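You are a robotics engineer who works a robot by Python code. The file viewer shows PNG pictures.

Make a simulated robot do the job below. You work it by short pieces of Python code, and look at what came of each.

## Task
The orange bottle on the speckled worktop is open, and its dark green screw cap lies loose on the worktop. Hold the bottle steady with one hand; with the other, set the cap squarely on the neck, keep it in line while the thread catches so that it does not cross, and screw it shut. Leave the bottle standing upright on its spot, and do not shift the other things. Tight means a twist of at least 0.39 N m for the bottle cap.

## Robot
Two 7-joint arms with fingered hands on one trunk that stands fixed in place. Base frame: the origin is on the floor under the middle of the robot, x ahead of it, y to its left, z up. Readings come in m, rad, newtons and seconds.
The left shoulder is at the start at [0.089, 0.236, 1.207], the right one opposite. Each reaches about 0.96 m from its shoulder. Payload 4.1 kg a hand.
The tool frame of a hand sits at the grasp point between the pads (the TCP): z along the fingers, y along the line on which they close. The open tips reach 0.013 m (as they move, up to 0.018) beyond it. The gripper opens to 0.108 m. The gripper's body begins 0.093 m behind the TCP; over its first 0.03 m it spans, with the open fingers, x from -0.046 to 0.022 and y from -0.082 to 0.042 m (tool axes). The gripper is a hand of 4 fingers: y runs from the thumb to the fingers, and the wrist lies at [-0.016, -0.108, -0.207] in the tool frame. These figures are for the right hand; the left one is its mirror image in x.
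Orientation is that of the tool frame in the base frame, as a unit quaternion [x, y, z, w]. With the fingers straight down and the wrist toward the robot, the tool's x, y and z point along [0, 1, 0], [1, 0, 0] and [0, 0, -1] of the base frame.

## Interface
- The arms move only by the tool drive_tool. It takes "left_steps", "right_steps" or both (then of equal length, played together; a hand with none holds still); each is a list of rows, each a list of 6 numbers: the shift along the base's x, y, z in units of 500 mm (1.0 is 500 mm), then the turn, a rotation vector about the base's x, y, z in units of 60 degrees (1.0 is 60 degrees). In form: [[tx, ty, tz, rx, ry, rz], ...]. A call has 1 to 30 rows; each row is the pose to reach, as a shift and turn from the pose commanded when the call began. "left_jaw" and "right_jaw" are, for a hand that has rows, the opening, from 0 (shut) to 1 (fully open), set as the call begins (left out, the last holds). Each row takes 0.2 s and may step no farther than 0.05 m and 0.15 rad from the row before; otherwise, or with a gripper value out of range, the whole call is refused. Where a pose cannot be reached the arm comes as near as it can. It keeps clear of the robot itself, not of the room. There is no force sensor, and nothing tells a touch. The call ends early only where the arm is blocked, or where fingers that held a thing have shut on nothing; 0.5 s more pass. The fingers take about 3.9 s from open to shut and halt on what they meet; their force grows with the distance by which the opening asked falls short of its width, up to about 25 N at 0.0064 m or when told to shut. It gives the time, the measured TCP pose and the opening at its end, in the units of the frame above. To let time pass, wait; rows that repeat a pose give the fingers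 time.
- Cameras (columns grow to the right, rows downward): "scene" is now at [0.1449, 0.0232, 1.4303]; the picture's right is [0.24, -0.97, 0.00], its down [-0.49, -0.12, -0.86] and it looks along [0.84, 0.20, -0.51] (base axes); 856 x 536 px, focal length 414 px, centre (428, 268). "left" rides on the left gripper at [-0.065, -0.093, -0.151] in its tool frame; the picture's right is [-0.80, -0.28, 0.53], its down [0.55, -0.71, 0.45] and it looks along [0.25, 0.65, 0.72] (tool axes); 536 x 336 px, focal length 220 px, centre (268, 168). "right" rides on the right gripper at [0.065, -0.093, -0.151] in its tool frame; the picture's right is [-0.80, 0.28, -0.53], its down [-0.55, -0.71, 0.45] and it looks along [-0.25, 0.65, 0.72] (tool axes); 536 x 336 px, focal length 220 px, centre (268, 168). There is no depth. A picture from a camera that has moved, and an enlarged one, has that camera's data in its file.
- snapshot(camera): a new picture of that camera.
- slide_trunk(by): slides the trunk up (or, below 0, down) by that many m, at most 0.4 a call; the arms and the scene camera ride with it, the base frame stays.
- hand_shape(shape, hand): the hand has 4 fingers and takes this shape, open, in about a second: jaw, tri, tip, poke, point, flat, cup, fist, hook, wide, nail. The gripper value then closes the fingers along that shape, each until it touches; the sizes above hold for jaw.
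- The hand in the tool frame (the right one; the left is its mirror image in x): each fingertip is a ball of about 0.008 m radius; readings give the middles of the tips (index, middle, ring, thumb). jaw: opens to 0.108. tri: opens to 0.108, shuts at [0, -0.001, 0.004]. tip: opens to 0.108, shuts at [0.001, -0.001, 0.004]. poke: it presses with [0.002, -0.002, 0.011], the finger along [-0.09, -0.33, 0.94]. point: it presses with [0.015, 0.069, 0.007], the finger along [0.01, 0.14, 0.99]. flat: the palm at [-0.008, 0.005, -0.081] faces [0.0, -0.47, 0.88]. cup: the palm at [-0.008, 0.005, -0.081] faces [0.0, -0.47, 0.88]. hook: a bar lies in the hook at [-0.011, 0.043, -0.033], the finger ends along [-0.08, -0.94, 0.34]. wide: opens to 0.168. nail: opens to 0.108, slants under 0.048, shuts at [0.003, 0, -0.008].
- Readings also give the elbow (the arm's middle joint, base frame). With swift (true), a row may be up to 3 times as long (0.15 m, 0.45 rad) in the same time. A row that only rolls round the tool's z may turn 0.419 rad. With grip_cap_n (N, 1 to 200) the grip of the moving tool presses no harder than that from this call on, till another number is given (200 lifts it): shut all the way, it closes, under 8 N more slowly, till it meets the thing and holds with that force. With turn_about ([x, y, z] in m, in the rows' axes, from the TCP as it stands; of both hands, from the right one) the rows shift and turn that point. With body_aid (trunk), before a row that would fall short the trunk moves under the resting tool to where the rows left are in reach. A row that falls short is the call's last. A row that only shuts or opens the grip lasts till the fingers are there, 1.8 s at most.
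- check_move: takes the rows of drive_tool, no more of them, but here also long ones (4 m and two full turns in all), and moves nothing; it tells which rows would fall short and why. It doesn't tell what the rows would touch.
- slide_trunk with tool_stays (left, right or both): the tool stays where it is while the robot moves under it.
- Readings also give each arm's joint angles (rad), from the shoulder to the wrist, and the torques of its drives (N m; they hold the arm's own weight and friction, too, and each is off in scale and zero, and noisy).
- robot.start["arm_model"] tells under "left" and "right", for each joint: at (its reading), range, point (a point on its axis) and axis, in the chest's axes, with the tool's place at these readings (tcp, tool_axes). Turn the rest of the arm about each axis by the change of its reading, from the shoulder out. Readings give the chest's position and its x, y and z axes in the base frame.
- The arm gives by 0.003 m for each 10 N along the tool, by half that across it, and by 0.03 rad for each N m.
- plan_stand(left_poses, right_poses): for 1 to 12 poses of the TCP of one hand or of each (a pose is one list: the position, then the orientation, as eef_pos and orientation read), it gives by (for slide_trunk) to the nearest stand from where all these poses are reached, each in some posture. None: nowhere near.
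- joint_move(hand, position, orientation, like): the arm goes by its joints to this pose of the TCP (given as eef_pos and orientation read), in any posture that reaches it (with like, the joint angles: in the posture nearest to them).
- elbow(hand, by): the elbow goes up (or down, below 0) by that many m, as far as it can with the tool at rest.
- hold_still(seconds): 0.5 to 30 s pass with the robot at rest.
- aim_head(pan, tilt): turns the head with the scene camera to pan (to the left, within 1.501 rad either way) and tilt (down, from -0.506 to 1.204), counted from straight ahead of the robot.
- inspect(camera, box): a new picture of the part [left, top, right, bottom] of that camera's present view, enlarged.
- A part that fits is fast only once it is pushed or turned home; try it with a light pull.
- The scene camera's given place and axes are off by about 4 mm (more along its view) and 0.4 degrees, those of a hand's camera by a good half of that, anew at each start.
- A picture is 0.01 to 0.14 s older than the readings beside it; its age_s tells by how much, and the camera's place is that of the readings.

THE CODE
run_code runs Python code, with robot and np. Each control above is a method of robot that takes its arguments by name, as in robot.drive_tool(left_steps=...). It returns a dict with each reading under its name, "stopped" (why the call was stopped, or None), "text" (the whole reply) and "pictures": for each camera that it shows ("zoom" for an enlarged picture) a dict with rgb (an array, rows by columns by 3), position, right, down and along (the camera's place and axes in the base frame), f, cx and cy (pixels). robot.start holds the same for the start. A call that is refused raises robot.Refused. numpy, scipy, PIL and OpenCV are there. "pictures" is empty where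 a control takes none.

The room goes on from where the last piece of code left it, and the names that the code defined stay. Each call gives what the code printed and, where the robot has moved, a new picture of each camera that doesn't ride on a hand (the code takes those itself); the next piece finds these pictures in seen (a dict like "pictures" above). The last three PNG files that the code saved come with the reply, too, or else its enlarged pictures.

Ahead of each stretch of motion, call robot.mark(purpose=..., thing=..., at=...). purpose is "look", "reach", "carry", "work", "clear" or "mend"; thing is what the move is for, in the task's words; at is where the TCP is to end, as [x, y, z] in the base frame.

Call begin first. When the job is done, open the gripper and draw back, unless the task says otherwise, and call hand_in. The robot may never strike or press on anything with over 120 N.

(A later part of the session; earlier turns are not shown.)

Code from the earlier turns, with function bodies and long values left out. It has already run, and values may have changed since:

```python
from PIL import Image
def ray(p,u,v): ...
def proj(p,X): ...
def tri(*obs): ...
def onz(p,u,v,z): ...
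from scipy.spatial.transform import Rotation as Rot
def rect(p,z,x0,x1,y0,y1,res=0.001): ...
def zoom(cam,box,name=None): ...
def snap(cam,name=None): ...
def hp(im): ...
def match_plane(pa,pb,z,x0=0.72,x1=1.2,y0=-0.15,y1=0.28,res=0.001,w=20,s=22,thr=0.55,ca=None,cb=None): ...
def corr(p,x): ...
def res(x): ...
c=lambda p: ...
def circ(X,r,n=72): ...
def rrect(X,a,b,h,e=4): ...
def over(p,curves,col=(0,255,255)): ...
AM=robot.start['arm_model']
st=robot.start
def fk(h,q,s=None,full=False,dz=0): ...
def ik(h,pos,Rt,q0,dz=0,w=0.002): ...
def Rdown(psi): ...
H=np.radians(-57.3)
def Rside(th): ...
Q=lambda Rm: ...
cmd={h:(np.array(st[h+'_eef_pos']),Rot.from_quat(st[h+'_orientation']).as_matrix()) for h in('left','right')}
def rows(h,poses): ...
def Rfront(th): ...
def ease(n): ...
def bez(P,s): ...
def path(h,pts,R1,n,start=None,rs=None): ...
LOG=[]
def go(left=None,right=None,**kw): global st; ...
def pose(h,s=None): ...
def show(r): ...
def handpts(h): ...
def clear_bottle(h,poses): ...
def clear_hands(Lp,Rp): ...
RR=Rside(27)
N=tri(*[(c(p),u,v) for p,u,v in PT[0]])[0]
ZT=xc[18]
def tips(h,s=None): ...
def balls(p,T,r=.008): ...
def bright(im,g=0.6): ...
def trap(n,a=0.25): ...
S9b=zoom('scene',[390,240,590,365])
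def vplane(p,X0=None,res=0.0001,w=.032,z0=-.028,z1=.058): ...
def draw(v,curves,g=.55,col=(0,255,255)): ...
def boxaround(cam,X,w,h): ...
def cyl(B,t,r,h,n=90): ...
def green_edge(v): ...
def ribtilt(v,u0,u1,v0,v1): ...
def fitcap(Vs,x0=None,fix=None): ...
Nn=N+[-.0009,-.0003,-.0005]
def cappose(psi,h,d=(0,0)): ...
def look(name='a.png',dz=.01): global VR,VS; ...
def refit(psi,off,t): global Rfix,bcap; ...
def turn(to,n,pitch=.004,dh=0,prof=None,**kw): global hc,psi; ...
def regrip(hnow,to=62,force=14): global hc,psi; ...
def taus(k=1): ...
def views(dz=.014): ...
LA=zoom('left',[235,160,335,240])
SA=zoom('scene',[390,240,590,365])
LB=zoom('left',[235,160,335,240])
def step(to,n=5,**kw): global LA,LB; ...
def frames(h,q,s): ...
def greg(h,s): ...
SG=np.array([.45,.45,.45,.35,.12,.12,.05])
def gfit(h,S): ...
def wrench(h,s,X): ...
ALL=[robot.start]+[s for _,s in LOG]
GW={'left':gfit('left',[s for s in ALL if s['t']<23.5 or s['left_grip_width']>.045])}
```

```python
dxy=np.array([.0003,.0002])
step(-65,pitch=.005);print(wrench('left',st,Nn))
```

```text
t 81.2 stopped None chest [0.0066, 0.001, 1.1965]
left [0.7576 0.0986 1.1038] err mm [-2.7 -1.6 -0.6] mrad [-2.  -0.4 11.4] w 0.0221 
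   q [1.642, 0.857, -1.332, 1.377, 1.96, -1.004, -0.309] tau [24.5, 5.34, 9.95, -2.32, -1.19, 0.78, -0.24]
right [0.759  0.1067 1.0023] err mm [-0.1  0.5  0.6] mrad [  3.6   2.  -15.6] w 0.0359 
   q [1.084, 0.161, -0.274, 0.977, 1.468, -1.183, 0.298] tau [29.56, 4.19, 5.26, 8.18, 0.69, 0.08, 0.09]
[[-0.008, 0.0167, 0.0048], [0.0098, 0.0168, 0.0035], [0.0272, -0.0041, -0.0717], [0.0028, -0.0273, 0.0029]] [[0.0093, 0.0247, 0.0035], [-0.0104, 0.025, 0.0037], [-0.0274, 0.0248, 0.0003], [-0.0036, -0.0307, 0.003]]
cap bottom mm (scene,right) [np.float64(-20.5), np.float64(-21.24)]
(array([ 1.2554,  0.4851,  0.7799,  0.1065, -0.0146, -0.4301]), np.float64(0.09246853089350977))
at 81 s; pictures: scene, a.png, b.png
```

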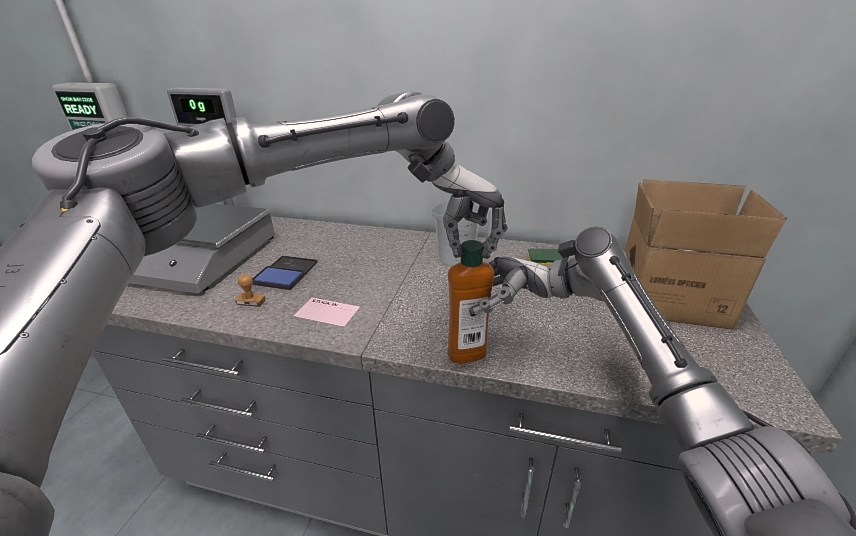

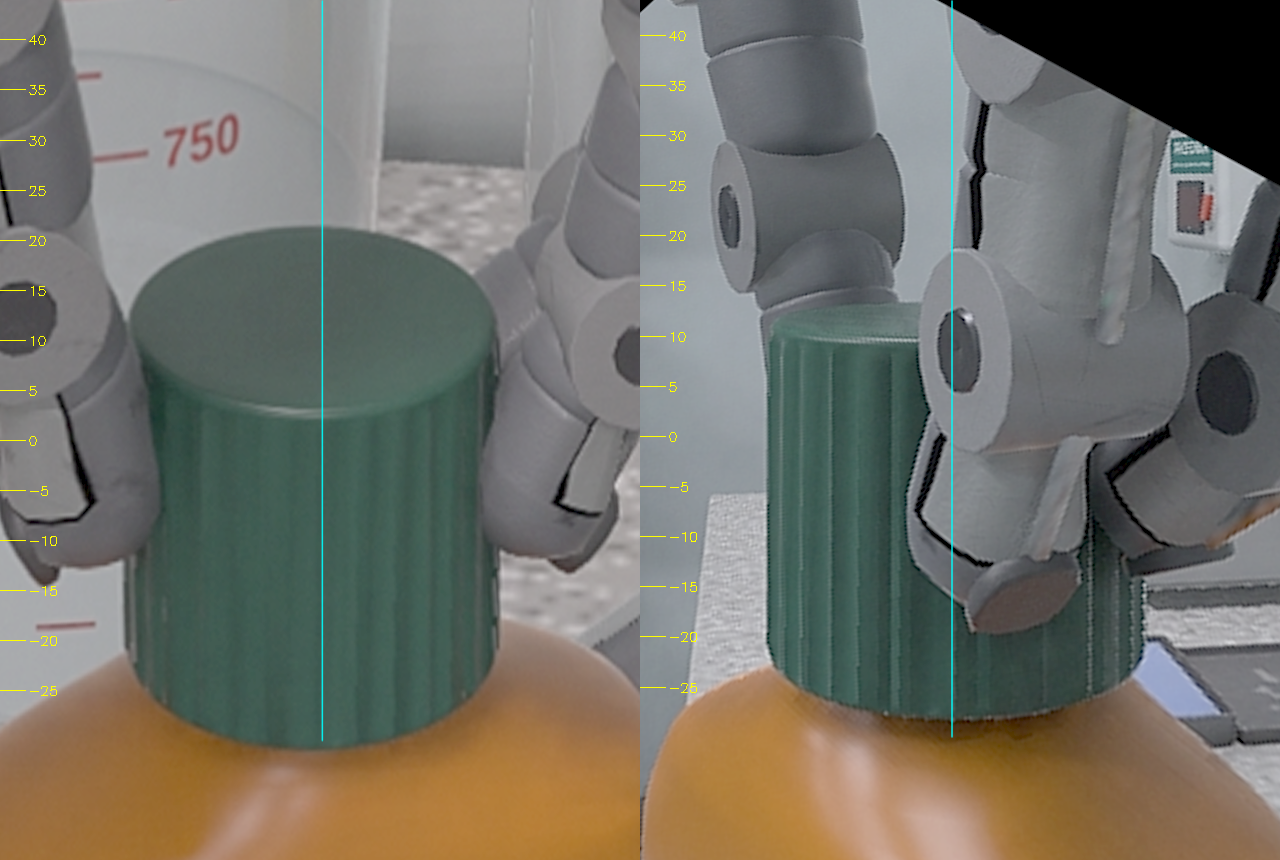

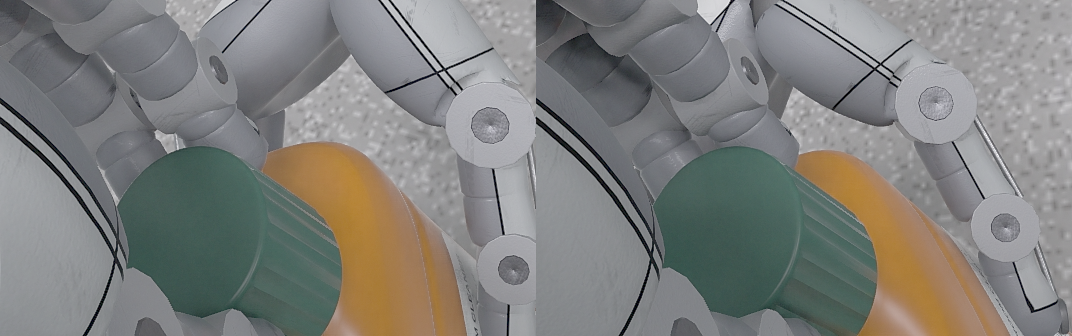

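```python
SB=zoom('scene',[390,240,590,365]);RB=snap('right')
step(-75,n=4,pitch=.003);print(wrench('left',st,Nn))
SC=zoom('scene',[390,240,590,365]);RC_=snap('right')
cur=[rrect([N[0],N[1],ZT+.005],.037,.021,H)]
Image.fromarray(np.hstack([over(s,cur)[:,200:560] for s in(S9b,SA,SB,SC)])).save('c.png')
```

```text
t 83.3 stopped None chest [0.0069, 0.001, 1.1965]
left [0.7573 0.0974 1.1048] err mm [-2.4 -2.7  0.5] mrad [-5.9 -0.8 21.1] w 0.0216 
   q [1.614, 0.81, -1.25, 1.269, 2.039, -1.122, -0.539] tau [24.69, 5.87, 10.34, -1.49, -0.62, 0.95, -0.39]
right [0.7594 0.1065 1.0025] err mm [0.3 0.3 0.8] mrad [  1.9   1.  -17.6] w 0.0362 
   q [1.08, 0.161, -0.276, 0.986, 1.464, -1.178, 0.307] tau [28.87, 3.21, 5.18, 8.72, 0.69, 0.02, -0.02]
[[-0.0089, 0.0162, 0.0054], [0.0098, 0.0168, 0.0035], [0.0272, -0.0041, -0.0717], [0.0028, -0.0273, 0.0029]] [[0.0093, 0.0247, 0.0035], [-0.0104, 0.025, 0.0037], [-0.0274, 0.0248, 0.0003], [-0.0036, -0.0307, 0.003]]
cap bottom mm (scene,right) [np.float64(-20.3), np.float64(-21.91)]
(array([ 1.6578, -0.0834,  1.0068, -0.0814,  0.0013, -0.6498]), np.float64(0.0902435453842524))
at 83 s; pictures: scene, a.png, b.png, c.png
```

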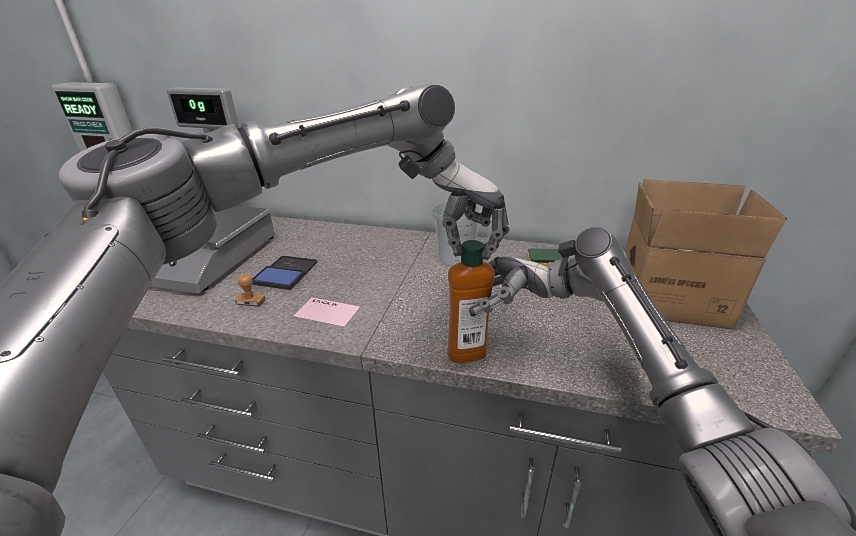

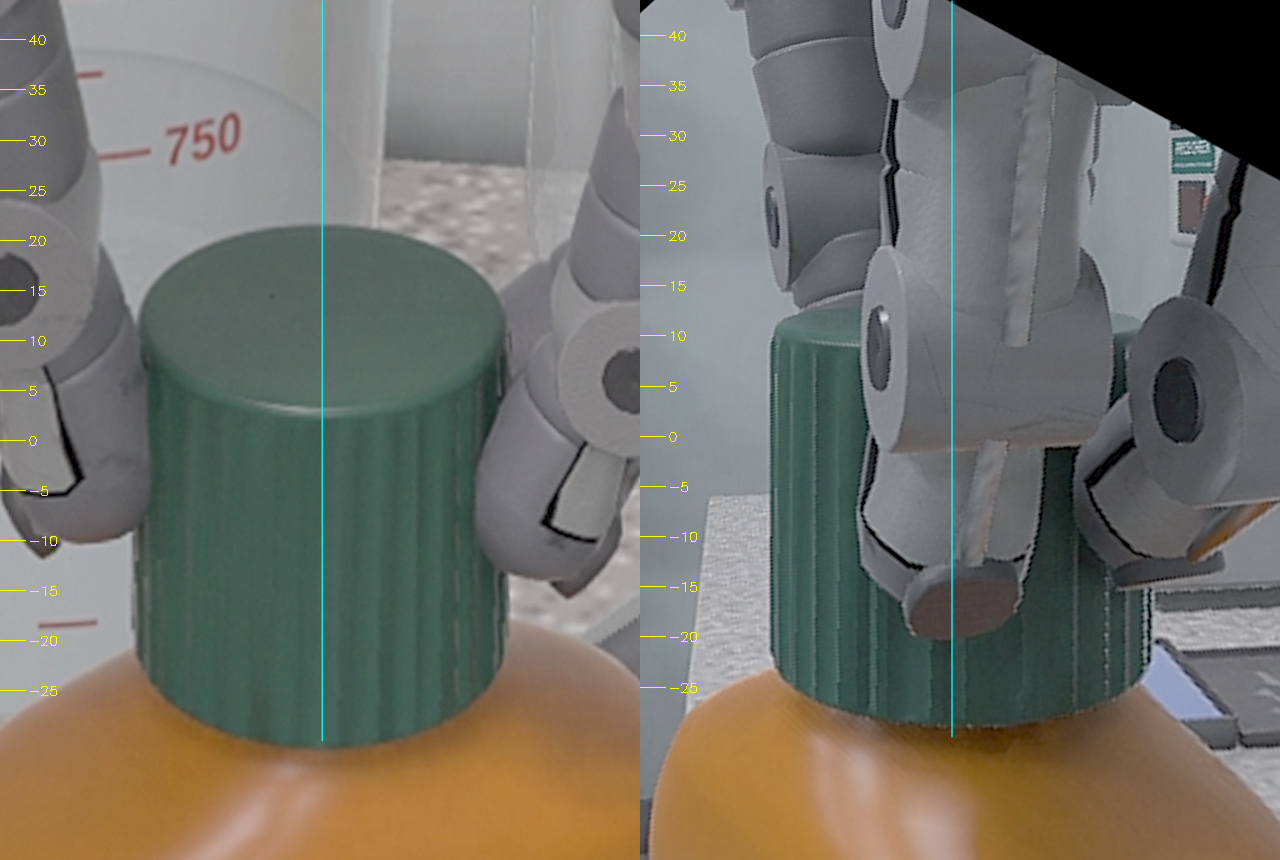

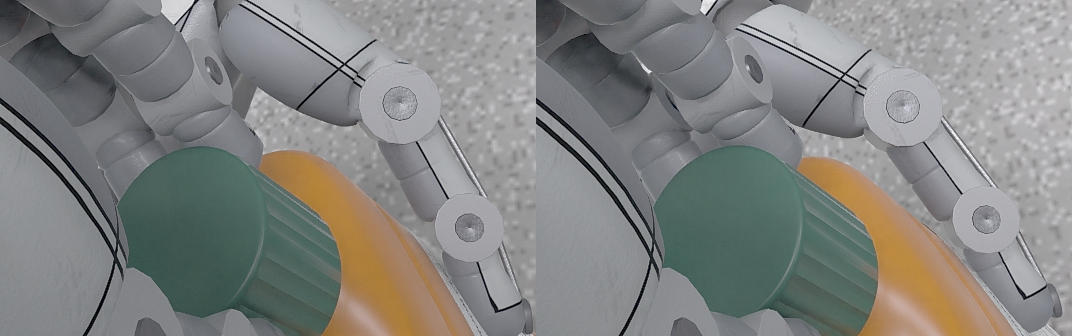

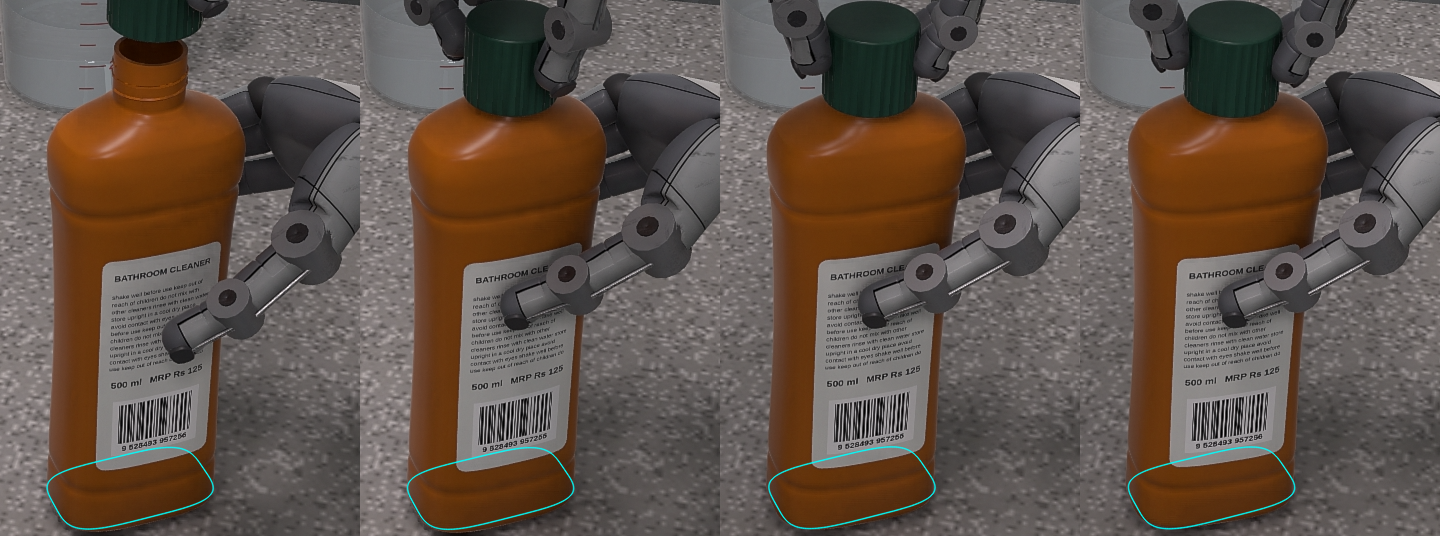

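```python
pl=cmd['left'][0];LEND=pl+[-.10,.14,.13]
robot.mark(purpose='clear',thing='dark green screw cap',at=LEND.tolist())
go([cmd['left']],left_jaw=0.55)
Lp=path('left',[pl+[0,0,.09],pl+[0,.01,.13],LEND],Rdown(-45),11)
r=go(Lp,[cmd['right']]*11,right_jaw=0.75)
print(r['right_fingertips'])
SD=zoom('scene',[380,225,610,370],'a.png')
pr=cmd['right'][0];REND=pr-0.14*RR[:,2]+[-.09,-.05,.06]
Rp=path('right',[pr-0.08*RR[:,2],pr-0.14*RR[:,2],REND],RR,11)
print(clear_bottle('right',Rp),robot.check_move(right_steps=rows('right',Rp))['text'])
```

```text
t 85.2 stopped None chest [0.0065, 0.0009, 1.1965]
left [0.7566 0.0973 1.1056] err mm [-3.1 -2.8  1.3] mrad [-4.  -0.5  1.1] w 0.0595 
   q [1.614, 0.805, -1.243, 1.255, 2.046, -1.138, -0.564] tau [23.64, 5.84, 9.76, -1.35, -0.62, 0.64, 0.2]
right [0.7586 0.106  1.0025] err mm [-0.5 -0.2  0.8] mrad [ 4.   0.2 -0.9] w 0.0354 
   q [1.091, 0.159, -0.271, 0.963, 1.478, -1.192, 0.281] tau [29.46, 4.25, 5.43, 7.99, 0.35, 0.71, 0.22]
t 87.9 stopped None chest [0.0056, 0.0013, 1.1958]
left [0.6568 0.2385 1.2352] err mm [-2.9 -1.6  0.9] mrad [-1.1 -2.6 -1.4] w 0.0595 
   q [1.834, 1.332, -1.37, 1.782, 1.953, -1.084, 0.089] tau [17.68, 1.97, 9.91, -4.18, -1.01, 0.78, 0.13]
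right [0.7588 0.1061 1.0027] err mm [-0.3 -0.1  1. ] mrad [ 4.   0.2 -0.9] w 0.0831 
   q [1.094, 0.159, -0.269, 0.955, 1.482, -1.194, 0.276] tau [28.5, 4.07, 5.13, 8.07, 0.19, 0.5, 0.28]
[[0.0086, 0.0491, 0.0035], [-0.0091, 0.0474, 0.0059], [-0.027, 0.0487, -0.0001], [-0.0058, -0.0491, 0.0027]]
[0.022 0.022 0.023 0.029 0.032 0.038 0.046 0.053 0.058 0.063 0.065] every row is in reach
right fingertips at the last pose, as now bent (base frame): [[0.772, -0.018, 1.132], [0.776, -0.024, 1.115], [0.783, -0.035, 1.102], [0.694, -0.077, 1.119]]
at 88 s; pictures: scene, a.png
```

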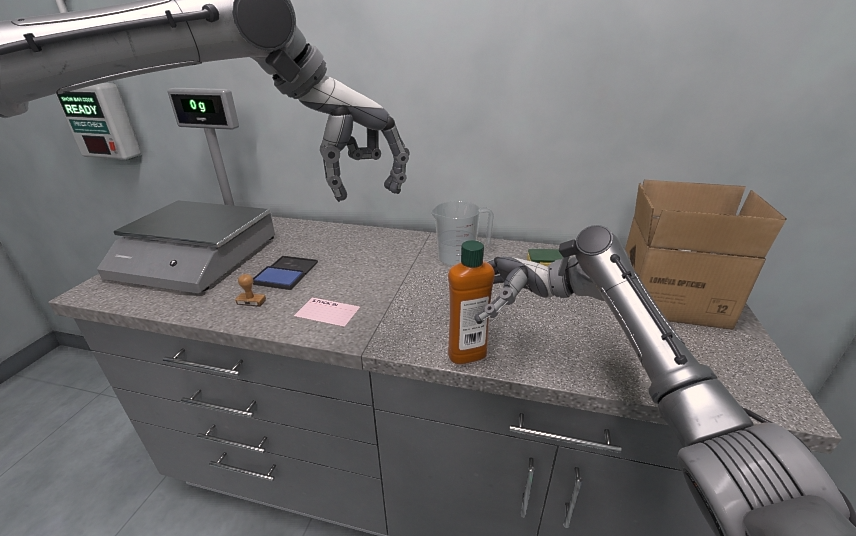

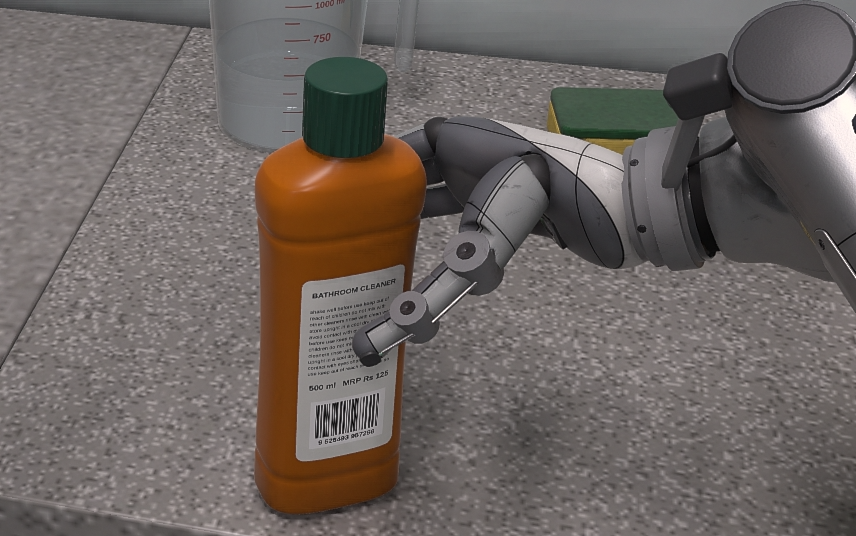

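```python
look('b.png')
robot.mark(purpose='clear',thing='orange bottle',at=REND.tolist())
r=go(None,Rp,right_jaw=1.0)
SE=zoom('scene',[380,225,610,370])
Image.fromarray(over(SE,[rrect([N[0],N[1],ZT+.005],.037,.021,H),circ(Nn+[0,0,.012],.018)])).save('a.png')
```

```text
cap bottom mm (scene,right) [np.float64(-21.0), np.float64(-21.88)]
t 91.1 stopped None chest [0.0066, 0.0003, 1.1978]
left [0.6564 0.2389 1.2351] err mm [-3.3 -1.2  0.8] mrad [ 0.   0.  -1.4] w 0.0595 
   q [1.833, 1.333, -1.37, 1.782, 1.955, -1.084, 0.087] tau [17.47, 2.85, 9.71, -4.16, -1.17, 0.81, 0.18]
right [ 0.7361 -0.0519  1.1257] err mm [-0.3 -3.1  0.4] mrad [ 4.   0.2 -0.9] w 0.1045 
   q [1.054, 0.45, -0.154, 1.274, 1.623, -1.424, 0.494] tau [28.54, 7.47, 6.41, 6.08, 0.25, 0.62, 0.14]
at 91 s; pictures: scene, b.png, a.png
```

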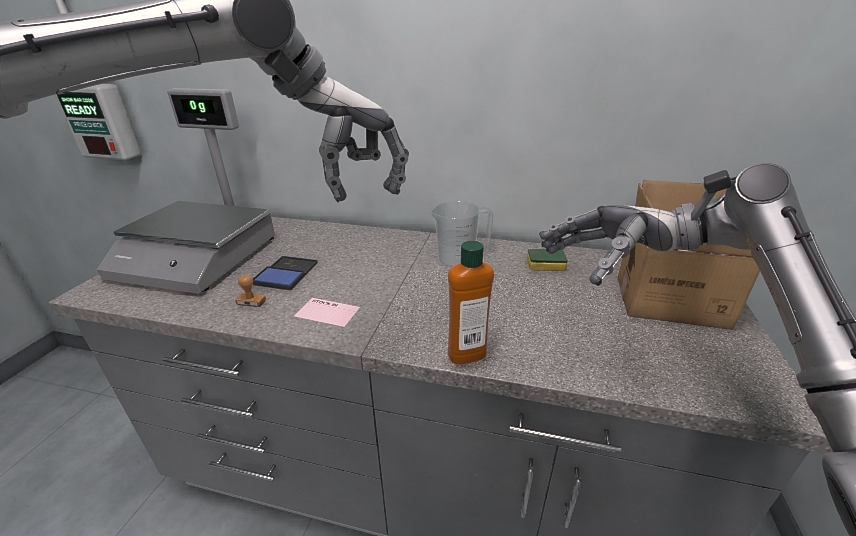

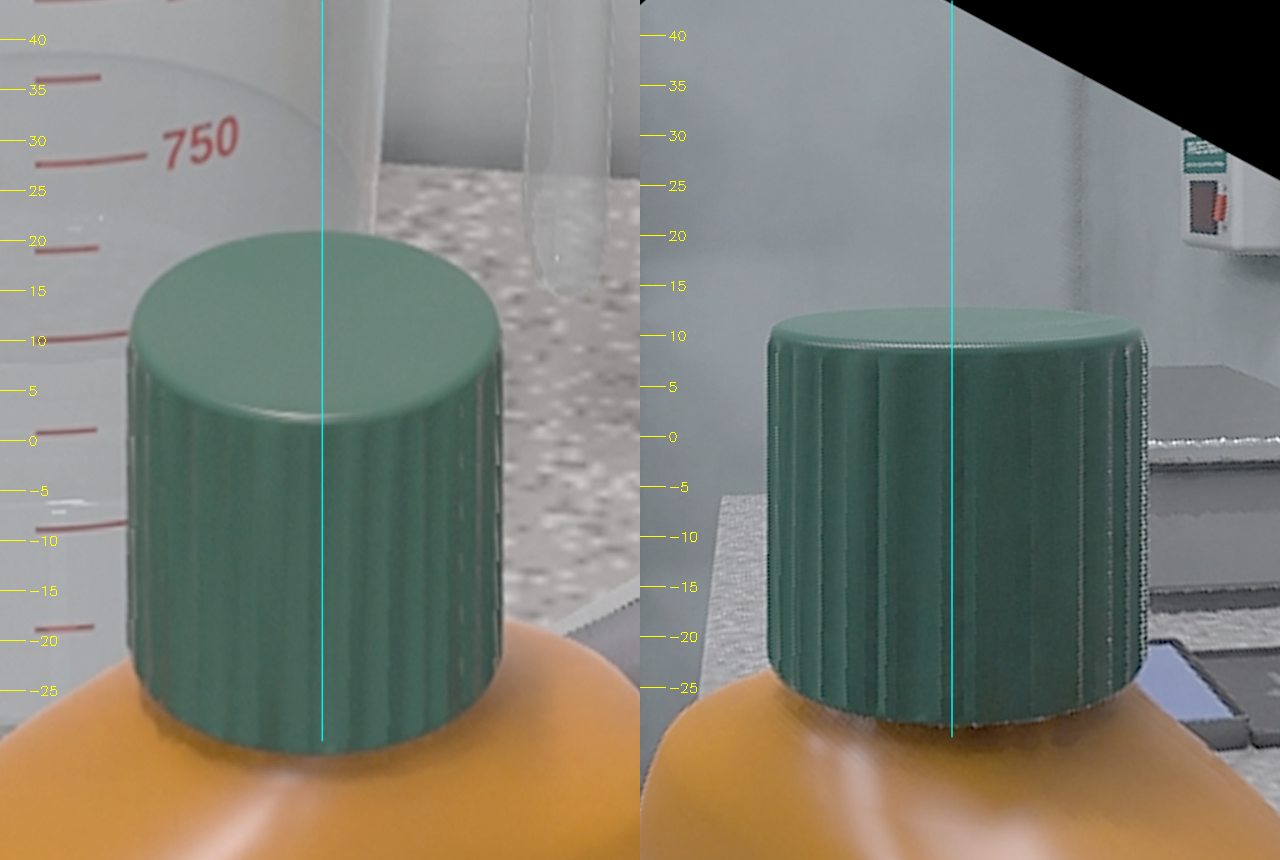

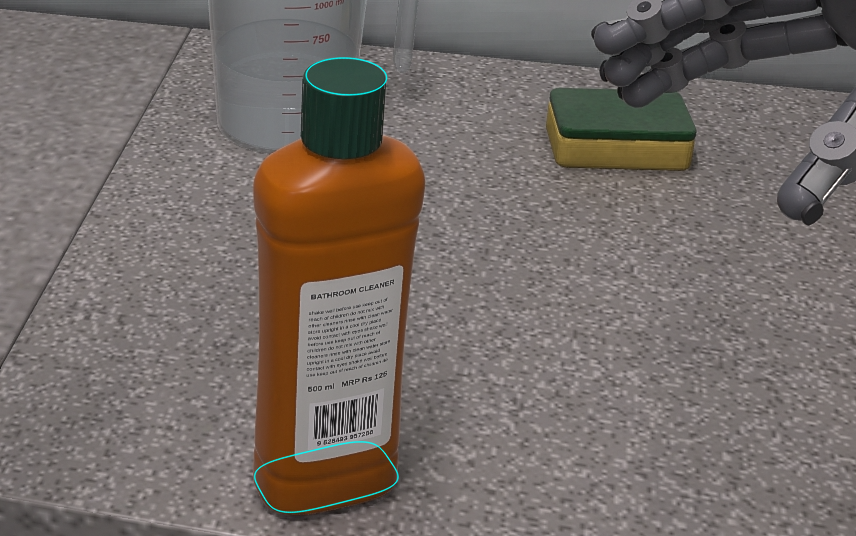

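Request:
hand_in()

```text
Handed in.
```

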